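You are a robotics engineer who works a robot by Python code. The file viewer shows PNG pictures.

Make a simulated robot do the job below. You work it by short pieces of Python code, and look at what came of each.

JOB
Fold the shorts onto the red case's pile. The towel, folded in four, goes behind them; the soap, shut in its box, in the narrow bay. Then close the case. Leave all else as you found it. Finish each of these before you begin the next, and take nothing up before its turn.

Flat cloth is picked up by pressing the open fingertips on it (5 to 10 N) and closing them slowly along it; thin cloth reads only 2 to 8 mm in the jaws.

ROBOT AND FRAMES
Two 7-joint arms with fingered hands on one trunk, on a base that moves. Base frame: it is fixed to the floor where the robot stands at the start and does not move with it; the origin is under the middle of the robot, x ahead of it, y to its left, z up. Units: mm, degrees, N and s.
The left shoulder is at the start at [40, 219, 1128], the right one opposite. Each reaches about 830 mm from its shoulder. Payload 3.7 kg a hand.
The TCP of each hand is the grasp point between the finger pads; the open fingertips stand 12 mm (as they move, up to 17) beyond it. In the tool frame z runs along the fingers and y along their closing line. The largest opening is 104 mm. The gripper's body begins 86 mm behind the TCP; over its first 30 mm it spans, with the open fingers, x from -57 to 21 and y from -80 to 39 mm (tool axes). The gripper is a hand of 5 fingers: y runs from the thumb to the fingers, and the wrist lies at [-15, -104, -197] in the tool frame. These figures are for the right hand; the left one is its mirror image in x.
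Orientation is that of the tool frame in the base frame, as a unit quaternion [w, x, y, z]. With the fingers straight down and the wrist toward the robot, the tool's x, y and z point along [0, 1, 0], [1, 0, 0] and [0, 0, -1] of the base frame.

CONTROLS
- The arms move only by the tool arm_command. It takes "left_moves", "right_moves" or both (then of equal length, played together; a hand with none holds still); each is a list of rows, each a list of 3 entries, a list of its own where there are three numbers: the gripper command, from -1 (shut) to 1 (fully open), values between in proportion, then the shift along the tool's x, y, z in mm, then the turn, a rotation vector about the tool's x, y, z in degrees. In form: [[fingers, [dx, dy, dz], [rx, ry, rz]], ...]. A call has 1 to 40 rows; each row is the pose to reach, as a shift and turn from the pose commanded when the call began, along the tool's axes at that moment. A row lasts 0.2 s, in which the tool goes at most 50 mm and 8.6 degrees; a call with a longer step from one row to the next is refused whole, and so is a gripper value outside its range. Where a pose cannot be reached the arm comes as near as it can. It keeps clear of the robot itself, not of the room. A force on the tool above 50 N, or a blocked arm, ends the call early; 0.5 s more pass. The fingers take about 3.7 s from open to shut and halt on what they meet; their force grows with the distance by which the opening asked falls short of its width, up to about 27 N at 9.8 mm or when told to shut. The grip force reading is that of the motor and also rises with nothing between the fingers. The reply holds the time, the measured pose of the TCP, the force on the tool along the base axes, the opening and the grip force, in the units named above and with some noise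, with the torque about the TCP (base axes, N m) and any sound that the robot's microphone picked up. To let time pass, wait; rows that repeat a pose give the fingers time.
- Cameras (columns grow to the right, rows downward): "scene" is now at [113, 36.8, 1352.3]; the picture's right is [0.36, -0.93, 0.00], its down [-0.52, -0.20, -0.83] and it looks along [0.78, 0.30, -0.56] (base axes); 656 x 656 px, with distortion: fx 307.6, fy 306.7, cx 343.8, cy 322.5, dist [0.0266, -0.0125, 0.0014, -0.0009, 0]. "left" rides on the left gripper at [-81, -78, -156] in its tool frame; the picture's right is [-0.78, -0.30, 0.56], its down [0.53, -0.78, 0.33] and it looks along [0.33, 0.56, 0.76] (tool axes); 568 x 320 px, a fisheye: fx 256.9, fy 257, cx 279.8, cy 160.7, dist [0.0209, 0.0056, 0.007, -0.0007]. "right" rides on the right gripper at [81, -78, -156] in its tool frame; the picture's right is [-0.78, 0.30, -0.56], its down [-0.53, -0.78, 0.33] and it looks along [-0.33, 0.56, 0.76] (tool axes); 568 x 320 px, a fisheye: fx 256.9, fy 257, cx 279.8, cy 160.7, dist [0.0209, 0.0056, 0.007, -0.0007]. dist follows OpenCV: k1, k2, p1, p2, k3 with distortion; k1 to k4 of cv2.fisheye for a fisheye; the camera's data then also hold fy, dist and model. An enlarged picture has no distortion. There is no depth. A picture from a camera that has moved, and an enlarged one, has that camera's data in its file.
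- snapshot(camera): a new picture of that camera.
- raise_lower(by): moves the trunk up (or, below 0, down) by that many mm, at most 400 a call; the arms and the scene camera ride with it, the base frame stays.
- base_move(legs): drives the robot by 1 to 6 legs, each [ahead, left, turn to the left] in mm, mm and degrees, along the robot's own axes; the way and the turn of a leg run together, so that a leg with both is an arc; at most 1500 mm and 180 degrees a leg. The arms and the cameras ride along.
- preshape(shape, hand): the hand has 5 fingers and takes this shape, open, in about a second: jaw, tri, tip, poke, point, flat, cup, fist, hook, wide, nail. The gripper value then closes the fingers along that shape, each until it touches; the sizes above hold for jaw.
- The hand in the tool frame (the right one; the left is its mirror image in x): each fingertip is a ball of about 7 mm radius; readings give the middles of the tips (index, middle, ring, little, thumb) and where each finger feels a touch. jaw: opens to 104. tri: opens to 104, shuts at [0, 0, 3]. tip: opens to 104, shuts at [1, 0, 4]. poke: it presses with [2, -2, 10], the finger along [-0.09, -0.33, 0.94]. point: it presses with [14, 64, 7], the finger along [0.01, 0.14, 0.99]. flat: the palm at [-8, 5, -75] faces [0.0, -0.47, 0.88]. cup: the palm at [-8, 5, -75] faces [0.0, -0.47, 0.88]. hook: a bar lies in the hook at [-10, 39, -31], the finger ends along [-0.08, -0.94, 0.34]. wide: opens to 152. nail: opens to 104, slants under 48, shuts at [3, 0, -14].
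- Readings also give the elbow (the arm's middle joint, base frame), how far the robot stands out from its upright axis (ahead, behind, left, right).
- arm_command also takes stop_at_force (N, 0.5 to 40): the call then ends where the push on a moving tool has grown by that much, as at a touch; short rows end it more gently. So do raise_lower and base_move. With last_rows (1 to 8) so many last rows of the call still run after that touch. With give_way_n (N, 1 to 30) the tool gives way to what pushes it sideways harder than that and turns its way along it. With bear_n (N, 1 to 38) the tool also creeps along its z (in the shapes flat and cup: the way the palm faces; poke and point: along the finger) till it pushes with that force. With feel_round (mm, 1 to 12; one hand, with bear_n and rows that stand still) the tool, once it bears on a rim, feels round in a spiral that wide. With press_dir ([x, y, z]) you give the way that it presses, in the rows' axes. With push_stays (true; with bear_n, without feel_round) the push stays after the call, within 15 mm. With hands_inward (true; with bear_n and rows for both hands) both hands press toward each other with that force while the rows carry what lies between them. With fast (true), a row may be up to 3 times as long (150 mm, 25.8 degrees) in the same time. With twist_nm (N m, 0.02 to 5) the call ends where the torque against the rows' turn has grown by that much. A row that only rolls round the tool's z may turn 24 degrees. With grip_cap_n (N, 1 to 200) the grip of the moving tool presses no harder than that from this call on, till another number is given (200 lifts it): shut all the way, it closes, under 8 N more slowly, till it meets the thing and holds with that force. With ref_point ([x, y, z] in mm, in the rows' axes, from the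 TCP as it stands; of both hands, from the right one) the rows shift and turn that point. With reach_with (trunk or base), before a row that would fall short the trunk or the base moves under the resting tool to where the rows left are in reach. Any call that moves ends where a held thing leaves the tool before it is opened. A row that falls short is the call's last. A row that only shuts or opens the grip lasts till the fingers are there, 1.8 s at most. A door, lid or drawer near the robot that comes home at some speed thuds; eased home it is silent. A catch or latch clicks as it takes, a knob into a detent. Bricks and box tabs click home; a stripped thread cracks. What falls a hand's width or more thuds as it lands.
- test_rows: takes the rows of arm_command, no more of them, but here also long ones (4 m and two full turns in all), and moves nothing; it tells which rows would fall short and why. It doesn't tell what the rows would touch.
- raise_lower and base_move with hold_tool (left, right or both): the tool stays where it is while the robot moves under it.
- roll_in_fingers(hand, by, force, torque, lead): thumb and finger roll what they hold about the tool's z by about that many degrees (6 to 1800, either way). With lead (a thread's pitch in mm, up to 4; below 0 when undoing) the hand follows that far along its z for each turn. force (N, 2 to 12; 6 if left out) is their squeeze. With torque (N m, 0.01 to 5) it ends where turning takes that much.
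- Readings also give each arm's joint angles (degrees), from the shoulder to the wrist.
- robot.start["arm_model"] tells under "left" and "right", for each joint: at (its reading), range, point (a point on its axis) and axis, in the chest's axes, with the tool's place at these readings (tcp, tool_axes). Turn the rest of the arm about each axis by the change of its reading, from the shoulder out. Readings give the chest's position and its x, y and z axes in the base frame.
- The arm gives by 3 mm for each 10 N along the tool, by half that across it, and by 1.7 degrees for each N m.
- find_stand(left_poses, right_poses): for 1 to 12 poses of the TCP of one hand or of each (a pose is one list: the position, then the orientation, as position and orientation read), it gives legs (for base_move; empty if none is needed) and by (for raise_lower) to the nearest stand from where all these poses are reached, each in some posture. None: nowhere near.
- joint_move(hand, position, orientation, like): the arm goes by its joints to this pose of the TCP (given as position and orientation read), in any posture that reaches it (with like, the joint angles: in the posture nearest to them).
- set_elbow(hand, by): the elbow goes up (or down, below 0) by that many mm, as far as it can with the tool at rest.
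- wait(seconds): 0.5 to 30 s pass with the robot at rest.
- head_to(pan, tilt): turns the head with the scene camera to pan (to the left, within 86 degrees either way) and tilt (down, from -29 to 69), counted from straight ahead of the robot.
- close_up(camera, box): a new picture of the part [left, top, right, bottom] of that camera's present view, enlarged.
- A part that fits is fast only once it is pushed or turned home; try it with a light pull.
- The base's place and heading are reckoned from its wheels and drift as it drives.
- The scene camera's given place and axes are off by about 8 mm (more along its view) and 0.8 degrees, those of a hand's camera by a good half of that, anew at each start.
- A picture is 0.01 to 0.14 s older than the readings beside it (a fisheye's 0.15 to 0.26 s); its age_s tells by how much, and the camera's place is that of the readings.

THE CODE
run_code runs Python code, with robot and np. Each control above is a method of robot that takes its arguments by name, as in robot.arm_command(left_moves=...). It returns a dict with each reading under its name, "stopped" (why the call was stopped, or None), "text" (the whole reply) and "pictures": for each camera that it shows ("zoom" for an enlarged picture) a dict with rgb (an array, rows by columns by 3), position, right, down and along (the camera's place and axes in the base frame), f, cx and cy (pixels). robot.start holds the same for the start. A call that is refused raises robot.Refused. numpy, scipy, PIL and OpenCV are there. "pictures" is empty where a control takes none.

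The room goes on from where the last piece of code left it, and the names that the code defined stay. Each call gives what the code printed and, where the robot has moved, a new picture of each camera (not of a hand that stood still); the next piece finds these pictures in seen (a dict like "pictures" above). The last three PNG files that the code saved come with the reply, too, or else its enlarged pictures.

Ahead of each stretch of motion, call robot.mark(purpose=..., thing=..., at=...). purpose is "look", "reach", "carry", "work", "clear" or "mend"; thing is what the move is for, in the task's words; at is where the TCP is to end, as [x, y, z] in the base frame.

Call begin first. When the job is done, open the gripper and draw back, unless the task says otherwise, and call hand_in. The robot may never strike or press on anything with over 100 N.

Request:
begin()

```text
The code runs in /workdir/runs/start0.
t: 0.0
left_position: [372.5, 349.8, 1228.0]
left_orientation: [0.003, 0.708, 0.706, 0.001]
left_contact_force: [0.0, 0.0, 0.0]
left_ft_torque: [0.0, 0.0, 0.0]
left_finger_gap: 103.6
left_gripper_force: 0.1
left_shape: jaw
left_fingertips: [[-6.6, 58.1, 2.5], [11.0, 59.3, 4.5], [28.5, 59.7, 0.6], [43.2, 57.2, -19.6], [-0.6, -59.4, 1.9]]
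left_joint angles: [7.3, 119.4, 31.8, 105.8, 114.0, -81.7, 29.2]
left_elbow: [36.0, 490.0, 1294.1]
right_position: [572.5, -57.6, 1174.7]
right_orientation: [0.001, 0.705, 0.709, -0.003]
right_contact_force: [0.0, 0.0, 0.0]
right_ft_torque: [0.0, 0.0, 0.0]
right_finger_gap: 103.7
right_gripper_force: 0.1
right_shape: jaw
right_fingertips: [[5.9, 57.5, 2.7], [-10.9, 58.6, 4.3], [-28.0, 58.3, 0.2], [-42.9, 56.8, -18.7], [0.5, -58.6, 2.8]]
right_joint angles: [103.8, 14.8, -62.4, 73.4, -118.2, 102.5, -130.4]
right_elbow: [339.9, -282.8, 1211.0]
trunk travel left (down, up): [-365.0, 106.0]
robot x, y, heading: [-2.9, 0.8, -0.1]
stands out: [650.0, 360.0, 570.0, 360.0]
chest position: [1.7, 1.7, 1127.4]
chest axes: [[1.0, 0.0, -0.0015], [0.0, 1.0, -0.0014], [0.0015, 0.0014, 1.0]]
head pan, tilt: [21.0, 33.8]
at 0 s; pictures: scene, right, left
```

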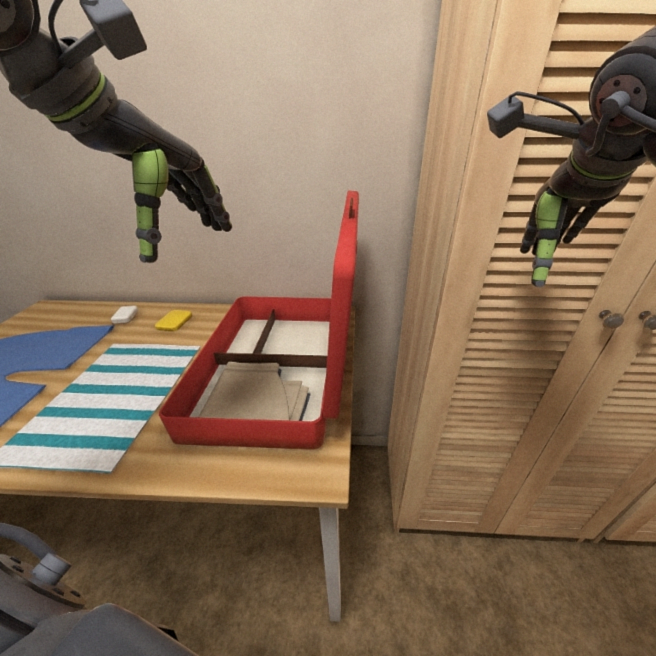

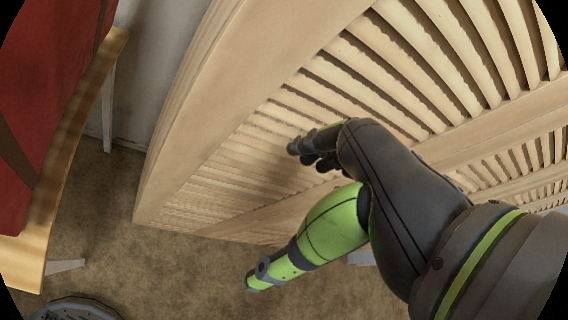

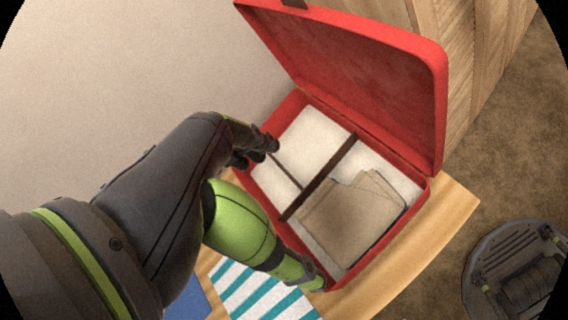

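```python
s=robot.start
print(s.keys())
for k,v in s['pictures'].items():
    print(k,{a:(b if a!='rgb' else b.shape) for a,b in v.items()})
print(s['arm_model'])
print(s['text'])
r=robot.close_up(camera='scene',box=[0,270,220,490])
r=robot.close_up(camera='scene',box=[140,180,400,460])
print(r['text'])
print({a:(b if a!='rgb' else b.shape) for a,b in r['pictures']['zoom'].items()})
```

```text
dict_keys(['stopped', 'text', 't', 'left_position', 'left_orientation', 'left_contact_force', 'left_ft_torque', 'left_finger_gap', 'left_gripper_force', 'left_shape', 'left_fingertips', 'left_joint angles', 'left_elbow', 'right_position', 'right_orientation', 'right_contact_force', 'right_ft_torque', 'right_finger_gap', 'right_gripper_force', 'right_shape', 'right_fingertips', 'right_joint angles', 'right_elbow', 'trunk travel left (down, up)', 'robot x, y, heading', 'stands out', 'chest position', 'chest axes', 'head pan, tilt', 'pictures', 'arm_model'])
scene {'position': array([ 113. ,   36.8, 1352.3]), 'right': array([ 3.582e-01, -9.336e-01,  8.000e-04]), 'down': array([-0.5202, -0.2003, -0.8302]), 'along': array([ 0.7753,  0.297 , -0.5574]), 'f': 307.6, 'cx': 343.8, 'cy': 322.5, 'fy': 306.7, 'dist': array([ 0.0266, -0.0125,  0.0014, -0.0009,  0.    ]), 'model': 'radial', 'age_s': 0.016, 'rgb': (656, 656, 3)}
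right {'position': array([ 494.4,   24.1, 1330.2]), 'right': array([ 0.3011, -0.7716,  0.5603]), 'down': array([-0.7751, -0.5403, -0.3274]), 'along': array([ 0.5554, -0.3357, -0.7609]), 'f': 256.9, 'cx': 279.8, 'cy': 160.7, 'fy': 257.0, 'dist': array([ 0.0209,  0.0056,  0.007 , -0.0007]), 'model': 'fisheye', 'age_s': 0.232, 'rgb': (320, 568, 3)}
left {'position': array([ 294. ,  268.6, 1383.9]), 'right': array([-0.2955, -0.7758, -0.5574]), 'down': array([-0.7731,  0.537 , -0.3375]), 'along': array([ 0.5612,  0.3312, -0.7585]), 'f': 256.9, 'cx': 279.8, 'cy': 160.7, 'fy': 257.0, 'dist': array([ 0.0209,  0.0056,  0.007 , -0.0007]), 'model': 'fisheye', 'age_s': 0.176, 'rgb': (320, 568, 3)}
{'left': {'at': [7.34, 119.4, 31.77, 105.81, 114.01, -81.68, 29.24], 'range': [[-66.0, 170.0], [-23.0, 147.0], [-147.0, 147.0], [2.0, 144.0], [-164.0, 164.0], [-115.0, 115.0], [-172.0, 172.0]], 'point': [[38.3, 149.0, 0.9], [38.3, 217.5, 1.0], [32.3, 300.3, 47.4], [33.9, 488.4, 167.1], [109.2, 458.2, 218.0], [262.8, 361.3, 299.6], [296.2, 361.2, 255.9]], 'axis': [[0.0, -1.0, -0.0014], [0.9916, -0.0002, 0.1292], [0.0635, -0.8705, -0.4881], [0.6178, 0.4184, -0.6658], [-0.7714, 0.4867, -0.4099], [-0.3908, -0.8707, -0.2985], [-0.6086, 0.0011, 0.7935]], 'slides': [False, False, False, False, False, False, False], 'tcp': [368.8, 346.1, 103.2], 'tool_axes': [[0.0036, 1.0, 0.0014], [1.0, -0.0036, 0.0085], [0.0085, 0.0014, -1.0]]}, 'right': {'at': [103.75, 14.81, -62.35, 73.45, -118.18, 102.45, -130.37], 'range': [[-66.0, 170.0], [-23.0, 147.0], [-147.0, 147.0], [2.0, 144.0], [-164.0, 164.0], [-115.0, 115.0], [-172.0, 172.0]], 'point': [[38.3, -152.3, 0.4], [38.3, -220.8, 0.3], [127.6, -245.1, 22.3], [338.3, -284.8, 83.7], [390.5, -224.6, 136.8], [464.5, -75.8, 246.5], [497.6, -75.8, 202.6]], 'axis':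 [[0.0, -1.0, -0.0014], [0.2392, 0.0014, -0.971], [0.9387, -0.2559, 0.2309], [-0.327, -0.4498, 0.8311], [0.3718, 0.7473, 0.5508], [-0.6114, 0.6435, -0.4605], [0.602, 0.0005, -0.7985]], 'slides': [False, False, False, False, False, False, False], 'tcp': [568.9, -60.9, 49.2], 'tool_axes': [[-0.0047, 1.0, -0.0029], [1.0, 0.0047, 0.0002], [0.0002, -0.0029, -1.0]]}}
t: 0.0
left_position: [372.5, 349.8, 1228.0]
left_orientation: [0.003, 0.708, 0.706, 0.001]
left_contact_force: [0.0, 0.0, 0.0]
left_ft_torque: [0.0, 0.0, 0.0]
left_finger_gap: 103.6
left_gripper_force: 0.1
left_shape: jaw
left_fingertips: [[-6.6, 58.1, 2.5], [11.0, 59.3, 4.5], [28.5, 59.7, 0.6], [43.2, 57.2, -19.6], [-0.6, -59.4, 1.9]]
left_joint angles: [7.3, 119.4, 31.8, 105.8, 114.0, -81.7, 29.2]
left_elbow: [36.0, 490.0, 1294.1]
right_position: [572.5, -57.6, 1174.7]
right_orientation: [0.001, 0.705, 0.709, -0.003]
right_contact_force: [0.0, 0.0, 0.0]
right_ft_torque: [0.0, 0.0, 0.0]
right_finger_gap: 103.7
right_gripper_force: 0.1
right_shape: jaw
right_fingertips: [[5.9, 57.5, 2.7], [-10.9, 58.6, 4.3], [-28.0, 58.3, 0.2], [-42.9, 56.8, -18.7], [0.5, -58.6, 2.8]]
right_joint angles: [103.8, 14.8, -62.4, 73.4, -118.2, 102.5, -130.4]
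right_elbow: [339.9, -282.8, 1211.0]
trunk travel left (down, up): [-365.0, 106.0]
robot x, y, heading: [-2.9, 0.8, -0.1]
stands out: [650.0, 360.0, 570.0, 360.0]
chest position: [1.7, 1.7, 1127.4]
chest axes: [[1.0, 0.0, -0.0015], [0.0, 1.0, -0.0014], [0.0015, 0.0014, 1.0]]
head pan, tilt: [21.0, 33.8]
2.35 times; it has an f, cx and cy of its own
{'position': array([ 113. ,   36.8, 1352.3]), 'right': array([ 3.582e-01, -9.336e-01,  8.000e-04]), 'down': array([-0.5202, -0.2003, -0.8302]), 'along': array([ 0.7753,  0.297 , -0.5574]), 'f': 722.4, 'cx': 498.7, 'cy': 334.3, 'age_s': 0.016, 'rgb': (656, 656, 3)}
at 0 s; pictures: 002_zoom.png, 003_zoom.png
```

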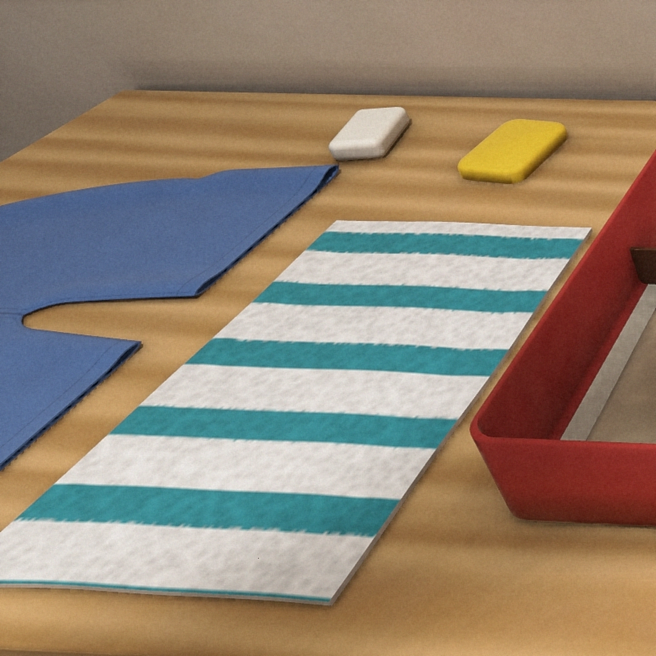

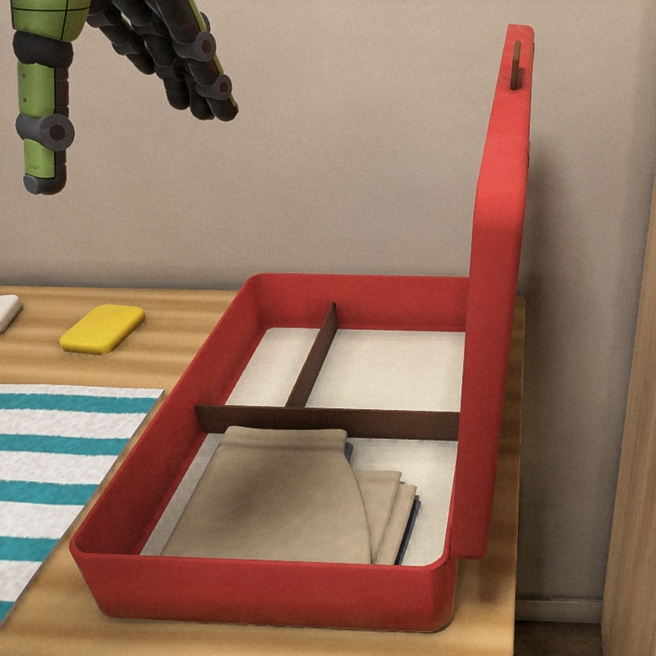

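```python
import pickle, cv2
from PIL import Image
P0=dict(s['pictures'])
robot.mark(purpose='look',thing='shorts, towel and soap on the table',at=[372,350,1228])
r=robot.head_to(pan=55,tilt=40)
print(r['text'])
print(r['pictures'].keys())
```

```text
t: 1.4
left_position: [372.3, 349.4, 1227.7]
left_orientation: [0.003, 0.708, 0.706, 0.001]
left_contact_force: [0.1, 0.2, -0.1]
left_ft_torque: [-0.03, 0.01, -0.02]
left_finger_gap: 103.6
left_gripper_force: 0.0
left_shape: jaw
left_fingertips: [[-6.6, 58.1, 2.5], [11.0, 59.3, 4.5], [28.5, 59.7, 0.6], [43.2, 57.2, -19.6], [-0.6, -59.4, 1.9]]
left_joint angles: [7.3, 119.4, 31.8, 105.9, 114.1, -81.7, 29.3]
left_elbow: [36.0, 490.0, 1294.1]
right_position: [572.3, -58.1, 1174.6]
right_orientation: [0.001, 0.705, 0.709, -0.004]
right_contact_force: [0.0, 0.0, 0.0]
right_ft_torque: [0.0, 0.0, 0.0]
right_finger_gap: 103.7
right_gripper_force: 0.1
right_shape: jaw
right_fingertips: [[5.9, 57.5, 2.7], [-10.9, 58.6, 4.3], [-28.0, 58.3, 0.2], [-42.9, 56.8, -18.7], [0.5, -58.6, 2.8]]
right_joint angles: [103.8, 14.9, -62.4, 73.5, -118.1, 102.5, -130.4]
right_elbow: [339.9, -282.8, 1211.0]
trunk travel left (down, up): [-365.0, 106.0]
robot x, y, heading: [-2.9, 0.8, -0.1]
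stands out: [650.0, 360.0, 570.0, 360.0]
chest position: [1.7, 1.7, 1127.4]
chest axes: [[1.0, 0.0, -0.0015], [0.0, 1.0, -0.0015], [0.0015, 0.0015, 1.0]]
head pan, tilt: [55.1, 40.0]
dict_keys([])
at 1 s; pictures: scene
```

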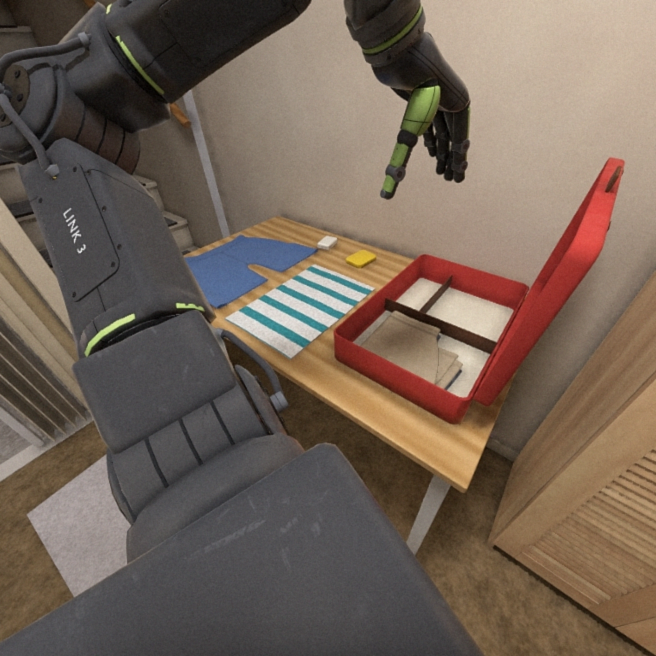

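```python
P1=dict(seen)
def ray(p,u,v):
    u=np.atleast_1d(u).astype(float);v=np.atleast_1d(v).astype(float)
    K=np.array([[p['f'],0,p['cx']],[0,p.get('fy',p['f']),p['cy']],[0,0,1.]])
    pts=np.stack([u,v],-1).reshape(-1,1,2)
    if p.get('model')=='fisheye':
        n=cv2.fisheye.undistortPoints(pts,K,np.array(p['dist'])).reshape(-1,2)
    elif 'dist' in p:
        n=cv2.undistortPoints(pts,K,np.array(p['dist'])).reshape(-1,2)
    else:
        n=np.stack([(u-p['cx'])/p['f'],(v-p['cy'])/p['f']],-1)
    d=n[:,:1]*np.array(p['right'])+n[:,1:]*np.array(p['down'])+np.array(p['along'])
    return d/np.linalg.norm(d,axis=1,keepdims=True)
def onz(p,u,v,z):
    d=ray(p,u,v);o=np.array(p['position'])
    t=(z-o[2])/d[:,2]
    X=o+d*t[:,None]
    return X[0] if len(X)==1 else X
def proj(p,X):
    X=np.atleast_2d(X).astype(float)-np.array(p['position'])
    c=np.stack([X@np.array(p['right']),X@np.array(p['down']),X@np.array(p['along'])],-1)
    K=np.array([[p['f'],0,p['cx']],[0,p.get('fy',p['f']),p['cy']],[0,0,1.]])
    if p.get('model')=='fisheye':
        k=p['dist'];rr=np.hypot(c[:,0],c[:,1])+1e-12;th=np.arctan2(rr,c[:,2])
        td=th*(1+k[0]*th**2+k[1]*th**4+k[2]*th**6+k[3]*th**8)
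        uv=np.stack([K[0,0]*td*c[:,0]/rr+K[0,2],K[1,1]*td*c[:,1]/rr+K[1,2]],-1)
    elif 'dist' in p:
        uv=cv2.projectPoints(c.reshape(-1,1,3),np.zeros(3),np.zeros(3),K,np.array(p['dist']))[0].reshape(-1,2)
    else:
        uv=np.stack([p['f']*c[:,0]/c[:,2]+p['cx'],p['f']*c[:,1]/c[:,2]+p['cy']],-1)
    return uv[0] if len(uv)==1 else uv
def tri(*obs):
    A=np.zeros((3,3));b=np.zeros(3);L=[]
    for p,u,v in obs:
        d=ray(p,u,v)[0];o=np.array(p['position']);M=np.eye(3)-np.outer(d,d);A+=M;b+=M@o;L.append((M,o))
    X=np.linalg.solve(A,b)
    return X.round(1),[round(float(np.linalg.norm(M@(X-o))),1) for M,o in L]
np.set_printoptions(suppress=True,precision=1,linewidth=150)
Z=[]
def zoom(cam,box):
    r=robot.close_up(camera=cam,box=box);Z.append(r['pictures']['zoom']);print('Z',len(Z)-1,r['text']);return Z[-1]
zoom('scene',[170,190,390,410]);zoom('scene',[300,220,390,290]);zoom('left',[230,0,500,320])
# tri table corner, case corners
print('table corner',tri((P0['scene'],349,503),(P0['left'],480,202)))
print('case near-left top',tri((P0['scene'],161,417),(P0['left'],329,291)))
print('case far-right top',tri((P0['scene'],331,298),(P0['left'],297,89)))
```

```text
Z 0 2.98 times; it has an f, cx and cy of its own
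Z 1 7.30 times; it has an f, cx and cy of its own
Z 2 1.15 times; it has an f, cx and cy of its own
table corner (array([351.1, 128.8, 814.6]), [11.1, 11.1])
case near-left top (array([329.5, 470.6, 911. ]), [7.8, 7.8])
case far-right top (array([805.9, 347. , 921.5]), [7.2, 7.2])
at 1 s; pictures: 006_zoom.png, 007_zoom.png, 008_zoom.png
```

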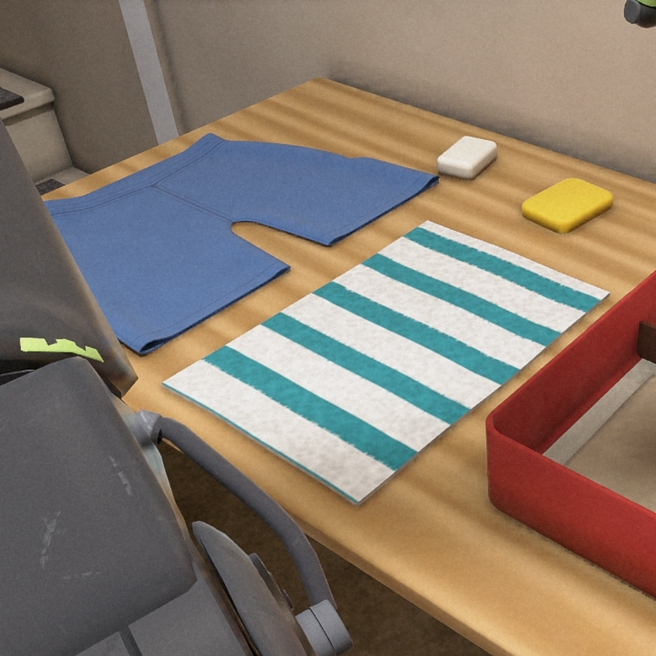

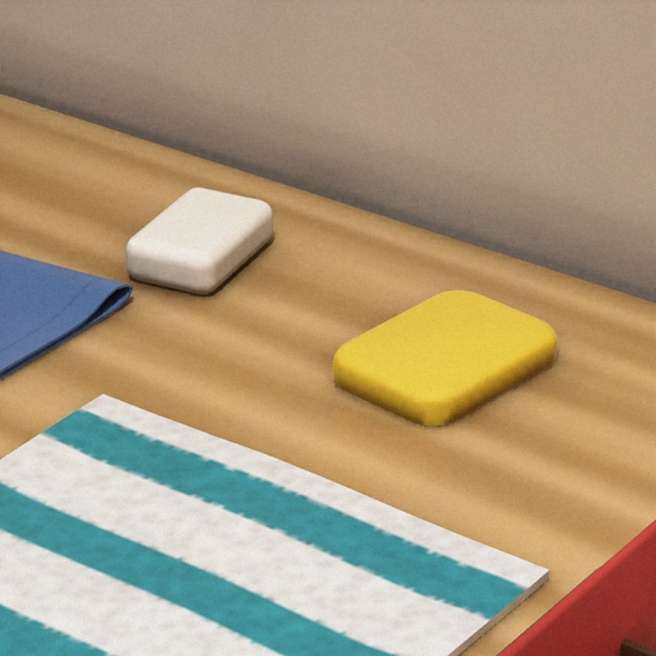

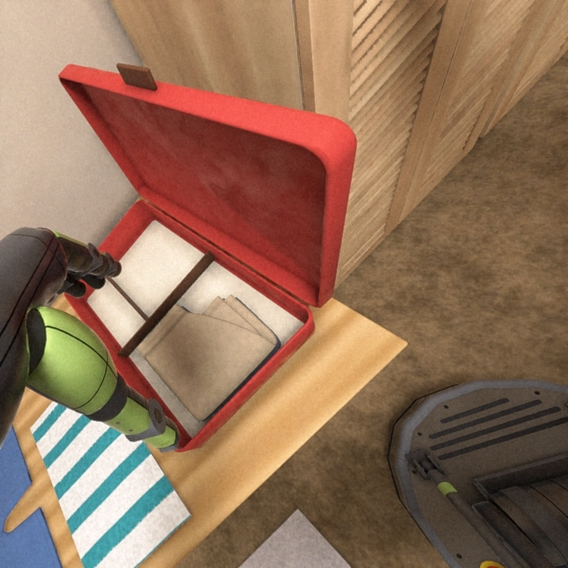

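```python
ZS=Z[0];ZL=Z[2]
print('table corner',tri((P1['scene'],466,489),(ZL,407,343)),tri((P0['scene'],349,503),(ZL,407,343)))
print('towel corner',tri((ZS,360,503),(ZL,191,514)))
print('crotch',tri((ZS,232,224),(ZL,5,531)))
print('leg corner',tri((ZS,290,268),(ZL,41,507)))
def ortho(p,z,x0,x1,y0,y1,sc=1.0,grid=100):
    # up = +x, left = +y
    xs=np.arange(x1,x0,-1/sc);ys=np.arange(y1,y0,-1/sc)
    X,Y=np.meshgrid(xs,ys,indexing='ij')
    pts=np.stack([X.ravel(),Y.ravel(),np.full(X.size,z)],-1)
    uv=proj(p,pts)
    back=((pts-p['position'])@p['along'])<=0.25*np.linalg.norm(pts-p['position'],axis=1)
    uv[back]=-10
    im=cv2.remap(p['rgb'],uv[:,0].reshape(X.shape).astype(np.float32),uv[:,1].reshape(X.shape).astype(np.float32),cv2.INTER_CUBIC)
    im=np.ascontiguousarray(im)
    if grid:
        ov=im.copy()
        for x in range(int(np.ceil(x0/grid)*grid),int(x1)+1,grid):
            r=int(round((x1-x)*sc));cv2.line(ov,(0,r),(im.shape[1],r),(0,0,0),1);cv2.putText(im,str(x),(2,r-2),0,0.4,(255,0,255),1);cv2.putText(ov,str(x),(2,r-2),0,0.4,(255,0,255),1)
        for y in range(int(np.ceil(y0/grid)*grid),int(y1)+1,grid):
            c=int(round((y1-y)*sc));cv2.line(ov,(c,0),(c,im.shape[0]),(0,0,0),1);cv2.putText(im,str(y),(c+2,12),0,0.4,(255,0,255),1);cv2.putText(ov,str(y),(c+2,12),0,0.4,(255,0,255),1)
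        im=cv2.addWeighted(im,0.7,ov,0.3,0)
    return im
def save(im,n): Image.fromarray(im).save(n)
save(ortho(P1['scene'],800,-100,1100,0,1500,0.7),'o1.png')
```

```text
table corner (array([345.2, 137.3, 831.9]), [2.7, 2.7]) (array([352.3, 128.1, 813.8]), [10.0, 10.0])
towel corner (array([245.2, 526.6, 848.4]), [3.1, 3.1])
crotch (array([317.1, 951.9, 860.7]), [4.5, 4.5])
leg corner (array([332.3, 839.8, 858.2]), [3.8, 3.8])
at 1 s; pictures: o1.png
```

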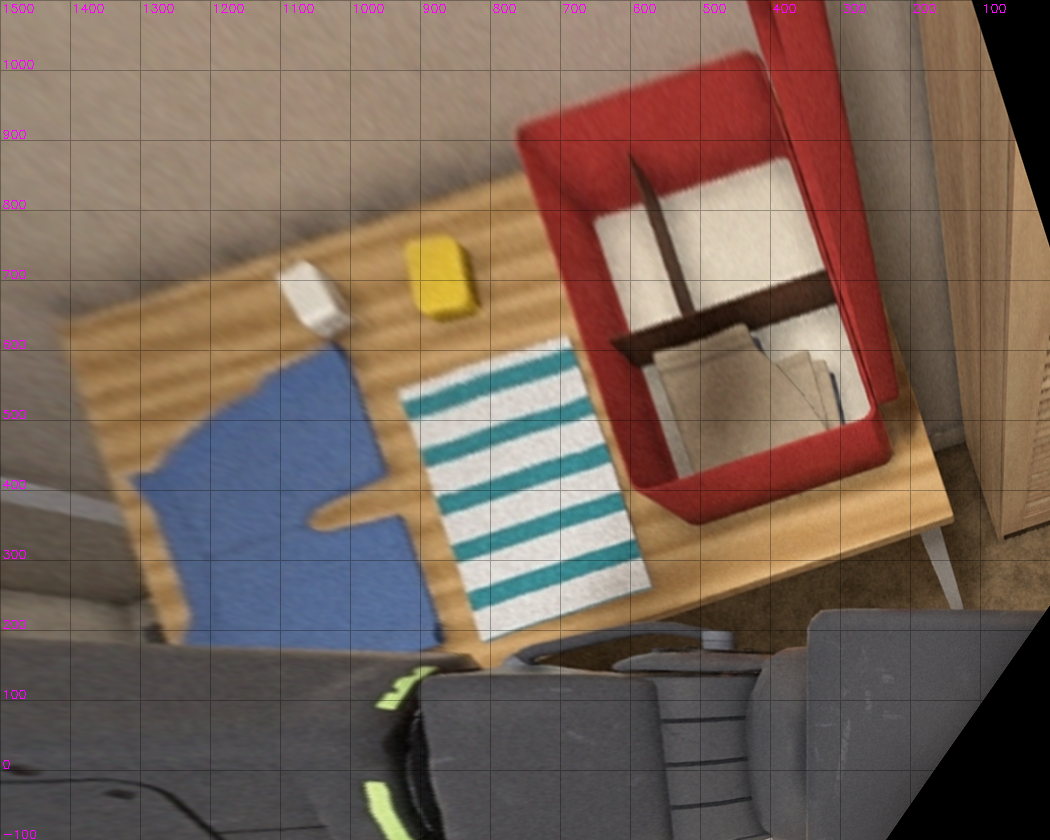

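```python
save(ortho(P1['scene'],0,-900,1300,-600,2400,0.3,grid=200),'o1.png')
z=zoom('scene',[340,260,520,420]); save(z['rgb'],'z1.png')
z=zoom('left',[280,150,440,290]); save(z['rgb'],'z2.png')
```

```text
Z 3 3.67 times; it has an f, cx and cy of its own
Z 4 2.83 times; it has an f, cx and cy of its own
at 1 s; pictures: o1.png, z1.png, z2.png
```

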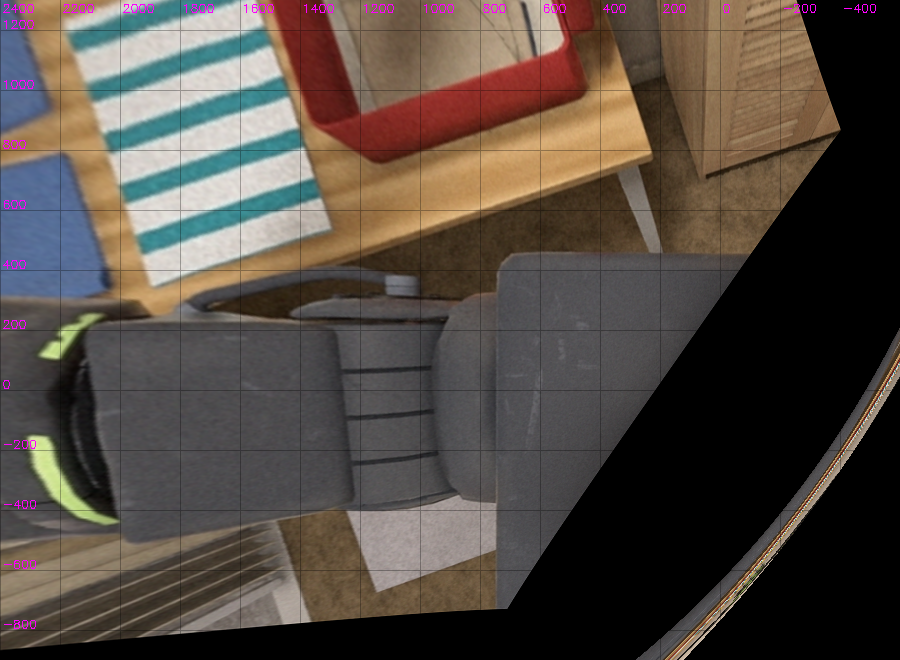

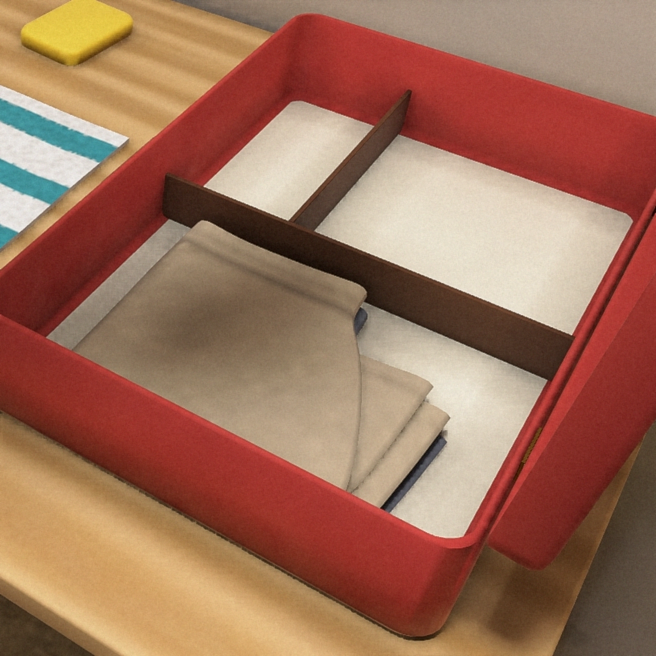

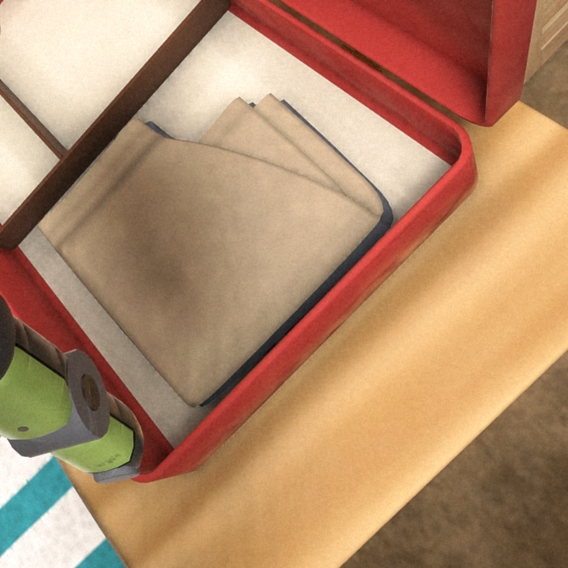

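```python
z=zoom('left',[420,160,568,320]); save(z['rgb'],'z1.png'); ZB=z
z=zoom('scene',[540,140,656,260]); save(z['rgb'],'z2.png')
print('lid far top',tri((P1['scene'],610,158),(ZL,70,65)))
print('lid tab',tri((P1['scene'],616,172),(ZL,135,68)))
for zz in (0,150,250):
    print(zz,onz(ZL,[388,392,410,440,490,560,420],[460,430,400,385,381,387,540],zz))
for zz in (820,840):
    a=onz(P1['scene'],[466,300,230],[489,381,338],zz);print(a,np.degrees(np.arctan2(a[0,0]-a[2,0],a[2,1]-a[0,1])))
    a=onz(P0['scene'],[349,150,0],[503,497,492],zz);print(a,np.degrees(np.arctan2(a[0,0]-a[2,0],a[2,1]-a[0,1])))
    a=onz(ZL,[407,170],[343,568],zz);print(a,np.degrees(np.arctan2(a[0,0]-a[1,0],a[1,1]-a[0,1])))
```

```text
Z 5 1.03 times; it has an f, cx and cy of its own
Z 6 5.49 times; it has an f, cx and cy of its own
lid far top (array([ 768.4,  294. , 1219.3]), [0.9, 0.9])
lid tab (array([ 623.3,  236.7, 1228. ]), [2.6, 2.6])
0 [[ 137.3  215.8    0. ]
 [ 206.4  152.1    0. ]
 [ 264.8   53.7    0. ]
 [ 274.2  -40.4    0. ]
 [ 240.3 -145.5    0. ]
 [ 174.8 -252.7    0. ]
 [ -55.4  273.4    0. ]]
150 [[ 154.3  221.5  150. ]
 [ 215.9  164.7  150. ]
 [ 268.    76.9  150. ]
 [ 276.4   -6.9  150. ]
 [ 246.1 -100.7  150. ]
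 [ 187.7 -196.2  150. ]
 [ -17.5  272.8  150. ]]
250 [[ 165.6  225.3  250. ]
 [ 222.2  173.1  250. ]
 [ 270.1   92.5  250. ]
 [ 277.8   15.4  250. ]
 [ 250.   -70.8  250. ]
 [ 196.3 -158.5  250. ]
 [   7.7  272.5  250. ]]
[[353.5 136.6 820. ]
 [241.3 479.9 820. ]
 [165.1 698.7 820. ]] 18.532915395960174
[[357.5 120.8 820. ]
 [249.5 434.5 820. ]
 [165.4 678.1 820. ]] 19.021646334662645
[[344.5 136.8 820. ]
 [183.6 611.6 820. ]] 18.721396465956023
[[342.8 134.4 840. ]
 [234.9 464.5 840. ]
 [161.6 674.9 840. ]] 18.532915395960174
[[348.3 117.7 840. ]
 [244.4 419.5 840. ]
 [163.5 654.  840. ]] 19.021646334662645
[[342.7 141.4 840. ]
 [187.5 599.5 840. ]] 18.72139646595602
at 1 s; pictures: z1.png, z2.png
```

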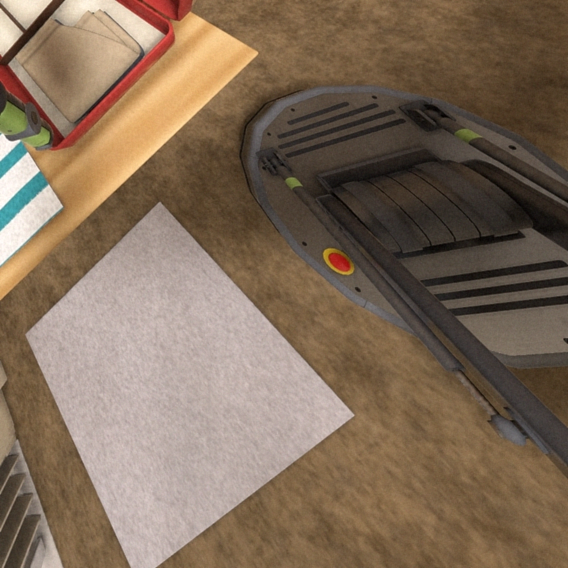

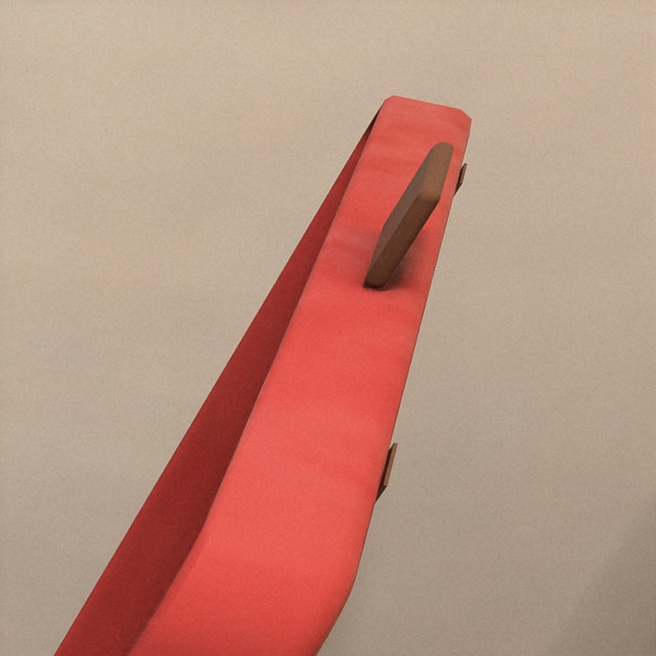

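```python
from scipy.spatial.transform import Rotation as Rot, Slerp
def q2R(q): return Rot.from_quat([q[1],q[2],q[3],q[0]]).as_matrix()
def R2q(R):
    q=Rot.from_matrix(R).as_quat();return [float(q[3]),float(q[0]),float(q[1]),float(q[2])]
def Rz(a): return Rot.from_euler('z',a,degrees=True).as_matrix()
def Rax(ax,a): ax=np.array(ax,float);return Rot.from_rotvec(ax/np.linalg.norm(ax)*np.radians(a)).as_matrix()
RD=np.array([[0,1,0],[1,0,0],[0,0,-1.]]).T
last=dict(r if 'left_position' in r else s)
last=dict(s)
def upd(r):
    global last
    if 'left_position' in r or 'right_position' in r: last.update({k:v for k,v in r.items() if k not in('pictures',)})
    return r
def pose(h): return np.array(last[h+'_position'],float),q2R(last[h+'_orientation'])
G={'left':1.0,'right':1.0}
def show(r,hands=('left','right')):
    print('t',r.get('t'),'stopped:',r.get('stopped'))
    for h in hands:
        if h+'_position' in r:
            print(h,r[h+'_position'],r[h+'_orientation'],'F',r[h+'_contact_force'],'gap',r[h+'_finger_gap'],'gf',r[h+'_gripper_force'],'elb',r.get(h+'_elbow'),'j',r.get(h+'_joint angles'))
    for line in r['text'].split('\n'):
        k=line.split(':')[0]
        if not any(k.endswith(x) for x in('_position','_orientation','_contact_force','_ft_torque','_finger_gap','_gripper_force','_shape','_fingertips','_joint angles','_elbow')) and k not in('t','chest axes','head pan, tilt'): print('  ',line)
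def rows_from(h,seq,start=None):
    p0,R0=start if start else pose(h)
    return [[float(g),[float(x) for x in R0.T@(p-p0)],[float(x) for x in np.degrees(Rot.from_matrix(R0.T@R).as_rotvec())]] for p,R,g in seq]
def dense(h,wps,start=None,g0=None,smooth=True):
    # wps: list of (p,R,g); returns a densely sampled path through them
    from scipy.interpolate import PchipInterpolator
    p0,R0=start if start else pose(h)
    P=[p0]+[np.array(w[0],float) for w in wps];Rs=[R0]+[w[1] for w in wps];Gs=[G[h] if g0 is None else g0]+[w[2] for w in wps]
    return P,Rs,Gs
def plan(paths,step=40,astep=7,n=None,starts=None):
    # paths: {hand:[(p,R,g),...]} equal numbers of waypoints
    from scipy.interpolate import PchipInterpolator
    D={h:dense(h,w,start=(starts or {}).get(h)) for h,w in paths.items()}
    m=len(next(iter(paths.values())))
    L=np.zeros(m)
    for h,(P,Rs,Gs) in D.items():
        for i in range(m):
            L[i]=max(L[i],np.linalg.norm(P[i+1]-P[i])/step,np.degrees(Rot.from_matrix(Rs[i].T@Rs[i+1]).magnitude())/astep,1e-2)
    T=np.r_[0,np.cumsum(L)]
    N=n or max(1,int(np.ceil(T[-1]*1.15)))
    while True:
        u=np.arange(1,N+1)/N
        e=0.75*u+0.25*(1-np.cos(np.pi*u))/2
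        ts=np.minimum(e*T[-1],T[-1])
        out={};ok=True
        for h,(P,Rs,Gs) in D.items():
            pp=PchipInterpolator(T,np.array(P))(ts) if m>1 else np.array([P[0]+(P[1]-P[0])*t/T[-1] for t in ts])
            rr=Slerp(T,Rot.from_matrix(np.array(Rs)))(ts).as_matrix();gg=np.interp(ts,T,Gs)
            out[h]=list(zip(pp,rr,gg))
            a=np.vstack([P[0],pp]);b=[Rs[0]]+list(rr)
            if np.linalg.norm(np.diff(a,axis=0),axis=1).max()>48.5 or max(np.degrees(Rot.from_matrix(b[i].T@b[i+1]).magnitude()) for i in range(N))>8.3: ok=False
        if ok: return out
        N+=1
def test(paths,**k):
    sq=plan(paths,**k)
    r=robot.test_rows(**{h+'_moves':rows_from(h,v) for h,v in sq.items()});print(r['text']);return r
def go(paths,step=40,astep=7,n=None,hold=0,starts=None,quiet=False,**kw):
    sq=plan(paths,step,astep,n,starts)
    mv={h+'_moves':rows_from(h,v+[v[-1]]*hold,(starts or {}).get(h)) for h,v in sq.items()}
    r=upd(robot.arm_command(**mv,**kw))
    for h,v in sq.items(): G[h]=float(v[-1][2])
    if not quiet: show(r,tuple(paths))
    return r
test({'right':[([330,-300,1215],RD,1)]})
```

```text
every row is in reach
right fingertips at the last pose, as now bent (base frame): [[386.0, -295.0, 1213.0], [387.0, -312.0, 1212.0], [387.0, -329.0, 1216.0], [385.0, -344.0, 1235.0], [269.0, -301.0, 1213.0]]
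at 1 s; pictures: scene
```

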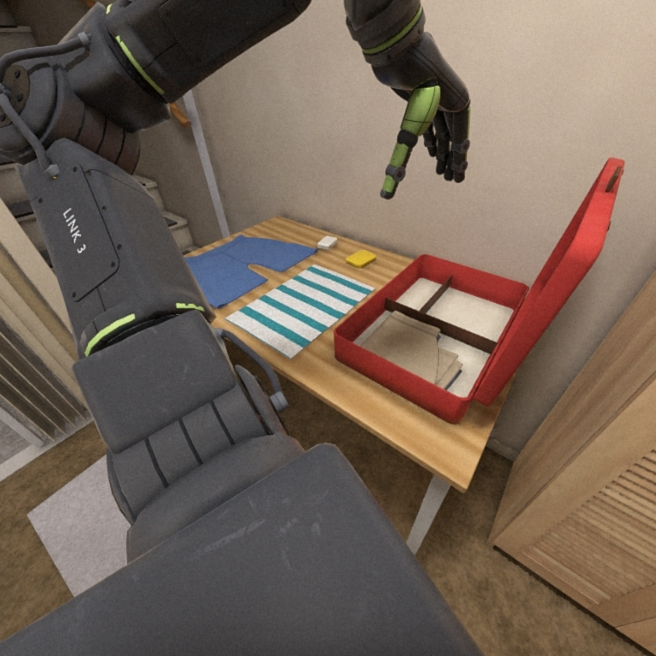

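```python
TH=18.7
def toT(p,th=None): return (Rz(-(TH if th is None else th))@np.atleast_2d(p).T).T.squeeze()
for nm,uv in dict(waistfar=(213,133),hemfarout=(438,180),hemfarin=(331,245),crotch=(232,224),hemnearin=(290,268),hemnearout=(140,354),waistmid=(150,170),tablefarleft=(322,77),soap=(467,165),yellow=(567,212),t1=(428,221),t2=(610,293),t3=(360,503),t4=(163,384)).items():
    print(nm,toT(onz(ZS,*uv,838)))
print('rug',toT(onz(ZB,[160,26,354],[202,335,415],0)))
print('left things',toT(onz(ZB,[0,15,60],[400,450,560],0)))
print('left things',toT(onz(P1['scene'],[0,88,50],[465,425,445],0)))
z=zoom('scene',[0,0,260,300])
```

```text
waistfar [ 769.  1030.5  838. ]
hemfarout [840.9 712.5 838. ]
hemfarin [660.5 708.3 838. ]
crotch [627.9 827.4 838. ]
hemnearin [603.4 709.6 838. ]
hemnearout [423.6 711.4 838. ]
waistmid [ 655.6 1008.3  838. ]
tablefarleft [ 987.4 1054.9  838. ]
soap [891.8 709.4 838. ]
yellow [867.3 546.8 838. ]
t1 [760.  658.8 838. ]
t2 [758.  422.4 838. ]
t3 [408.  424.3 838. ]
t4 [409.1 659.4 838. ]
rug [[ 253.9  491.     0. ]
 [ 228.6 1309.1    0. ]
 [-281.6  475.     0. ]]
left things [[ 137.9 1555.5    0. ]
 [  15.5 1566.2    0. ]
 [-213.3 1537.4    0. ]]
left things [[-271.8 1625.2    0. ]
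 [  36.9 1530.4    0. ]
 [-108.1 1557.7    0. ]]
Z 7 2.15 times; it has an f, cx and cy of its own
at 1 s; pictures: 015_zoom.png
```

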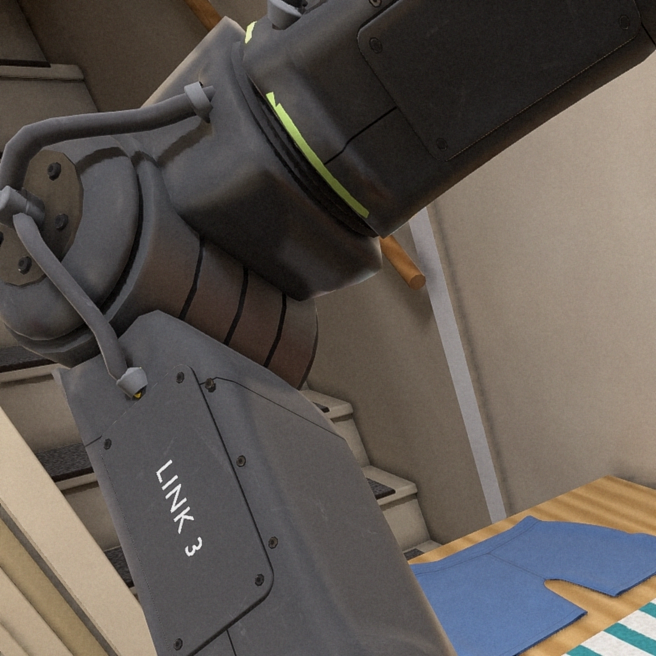

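```python
robot.mark(purpose='reach',thing='shorts',at=[330,-300,1215])
r=go({'right':[([330,-300,1215],RD,1)]})
tgt=Rz(TH)@np.array([50,830,0]);al=Rz(-TH/2)@(tgt-np.array([-2.9,0.8,0]))/np.sinc(np.radians(TH)/2/np.pi)
print(tgt,al)
robot.mark(purpose='reach',thing='shorts',at=[float(x) for x in tgt+Rz(TH)@np.array([372,350,1228])])
r=upd(robot.base_move(legs=[[float(al[0]),float(al[1]),TH+0.1]]));show(r)
r=upd(robot.head_to(pan=0,tilt=52))
```

```text
t 3.9 stopped: None
right [327.9, -301.0, 1215.5] [0.001, 0.707, 0.708, 0.002] F [0.0, 0.1, 0.4] gap 103.7 gf 0.2 elb [135.2, -511.0, 1212.2] j [127.7, 69.9, -67.0, 117.3, -78.5, 110.6, -130.5]
   right joints allow a turn about the tool's z of: [70.0, -40.0]
   trunk travel left (down, up): [-365.0, 106.0]
   robot x, y, heading: [-2.9, 0.8, -0.1]
   stands out: [450.0, 370.0, 570.0, 580.0]
   chest position: [-0.3, -0.2, 1127.7]
[-218.7  802.2    0. ] [-83.1 829.5   0. ]
t 9.2 stopped: None
left [2.5, 1275.1, 1230.2] [0.002, 0.574, 0.819, 0.001] F [0.1, 0.1, -0.1] gap 103.7 gf 0.1 elb [-361.9, 1294.0, 1291.9] j [7.3, 118.9, 31.4, 106.4, 113.5, -81.3, 29.5]
right [184.4, 650.3, 1216.6] [0.0, 0.573, 0.82, 0.0] F [-0.2, 0.1, 0.1] gap 103.8 gf 0.0 elb [75.0, 385.0, 1209.0] j [127.3, 70.5, -67.2, 118.2, -78.5, 110.1, -130.3]
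   trunk travel left (down, up): [-365.0, 106.0]
   robot x, y, heading: [-226.2, 819.5, 20.0]
   stands out: [450.0, 370.0, 570.0, 580.0]
   chest position: [-226.7, 820.4, 1133.6]
at 11 s; pictures: scene, right, left
```

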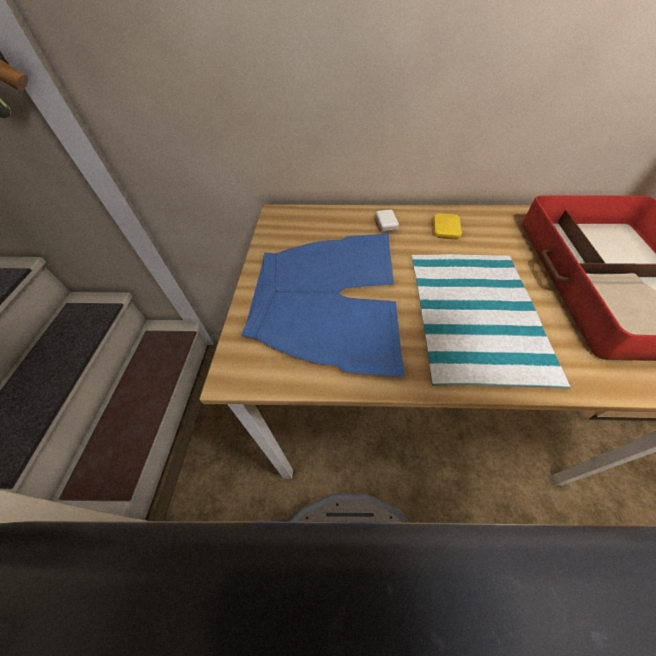

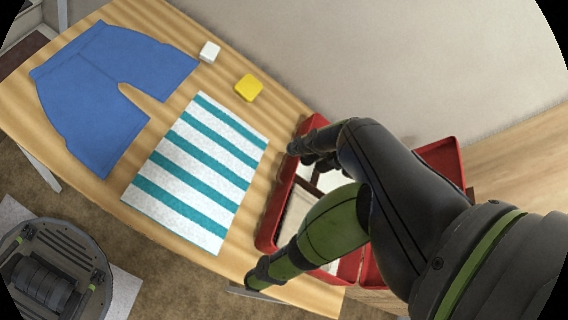

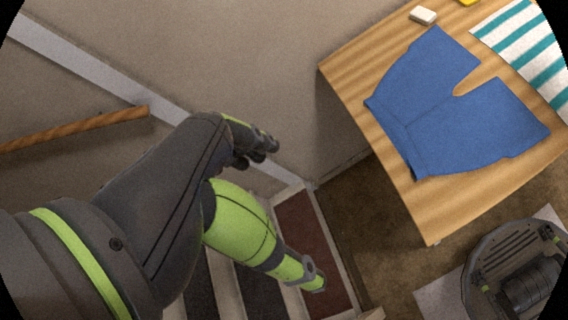

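```python
P2=dict(seen)
A1=zoom('scene',[230,210,420,400]);A2=zoom('scene',[365,180,475,270]);A3=zoom('right',[180,20,280,120])
```

```text
Z 8 3.45 times; it has an f, cx and cy of its own
Z 9 5.99 times; it has an f, cx and cy of its own
Z 10 4.62 times; it has an f, cx and cy of its own
at 11 s; pictures: 020_zoom.png, 021_zoom.png, 022_zoom.png
```

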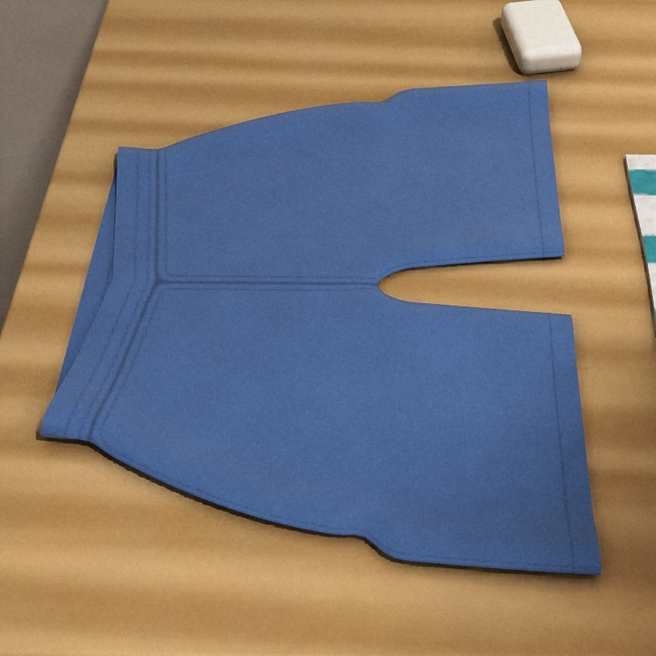

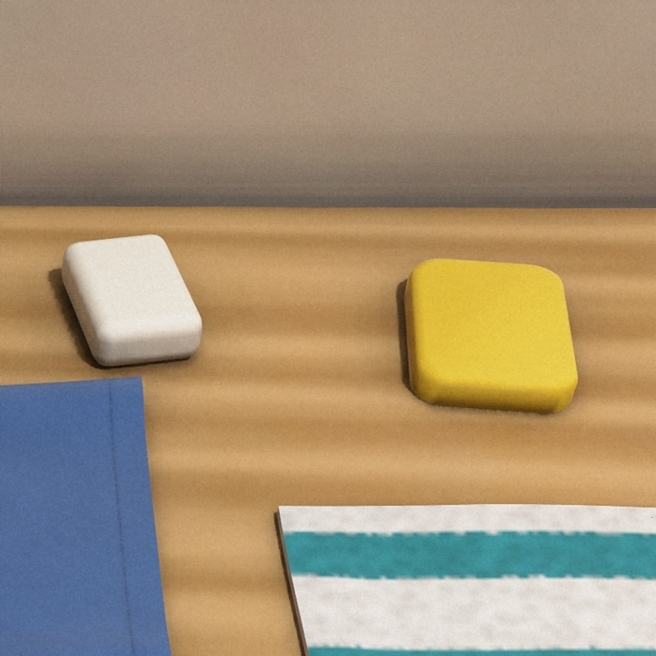

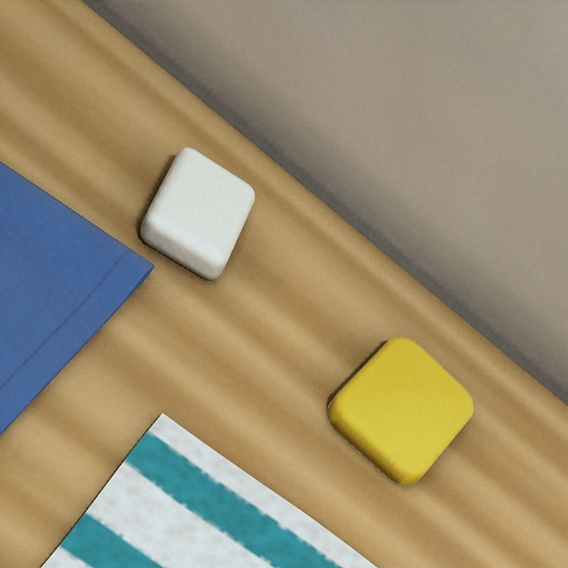

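```python
B1=zoom('right',[20,5,210,195]);B2=zoom('left',[360,10,560,210]);B3=zoom('scene',[500,180,656,380])
```

```text
Z 11 0.94 times; it has an f, cx and cy of its own
Z 12 0.90 times; it has an f, cx and cy of its own
Z 13 3.29 times; it has an f, cx and cy of its own
at 11 s; pictures: 023_zoom.png, 024_zoom.png, 025_zoom.png
```

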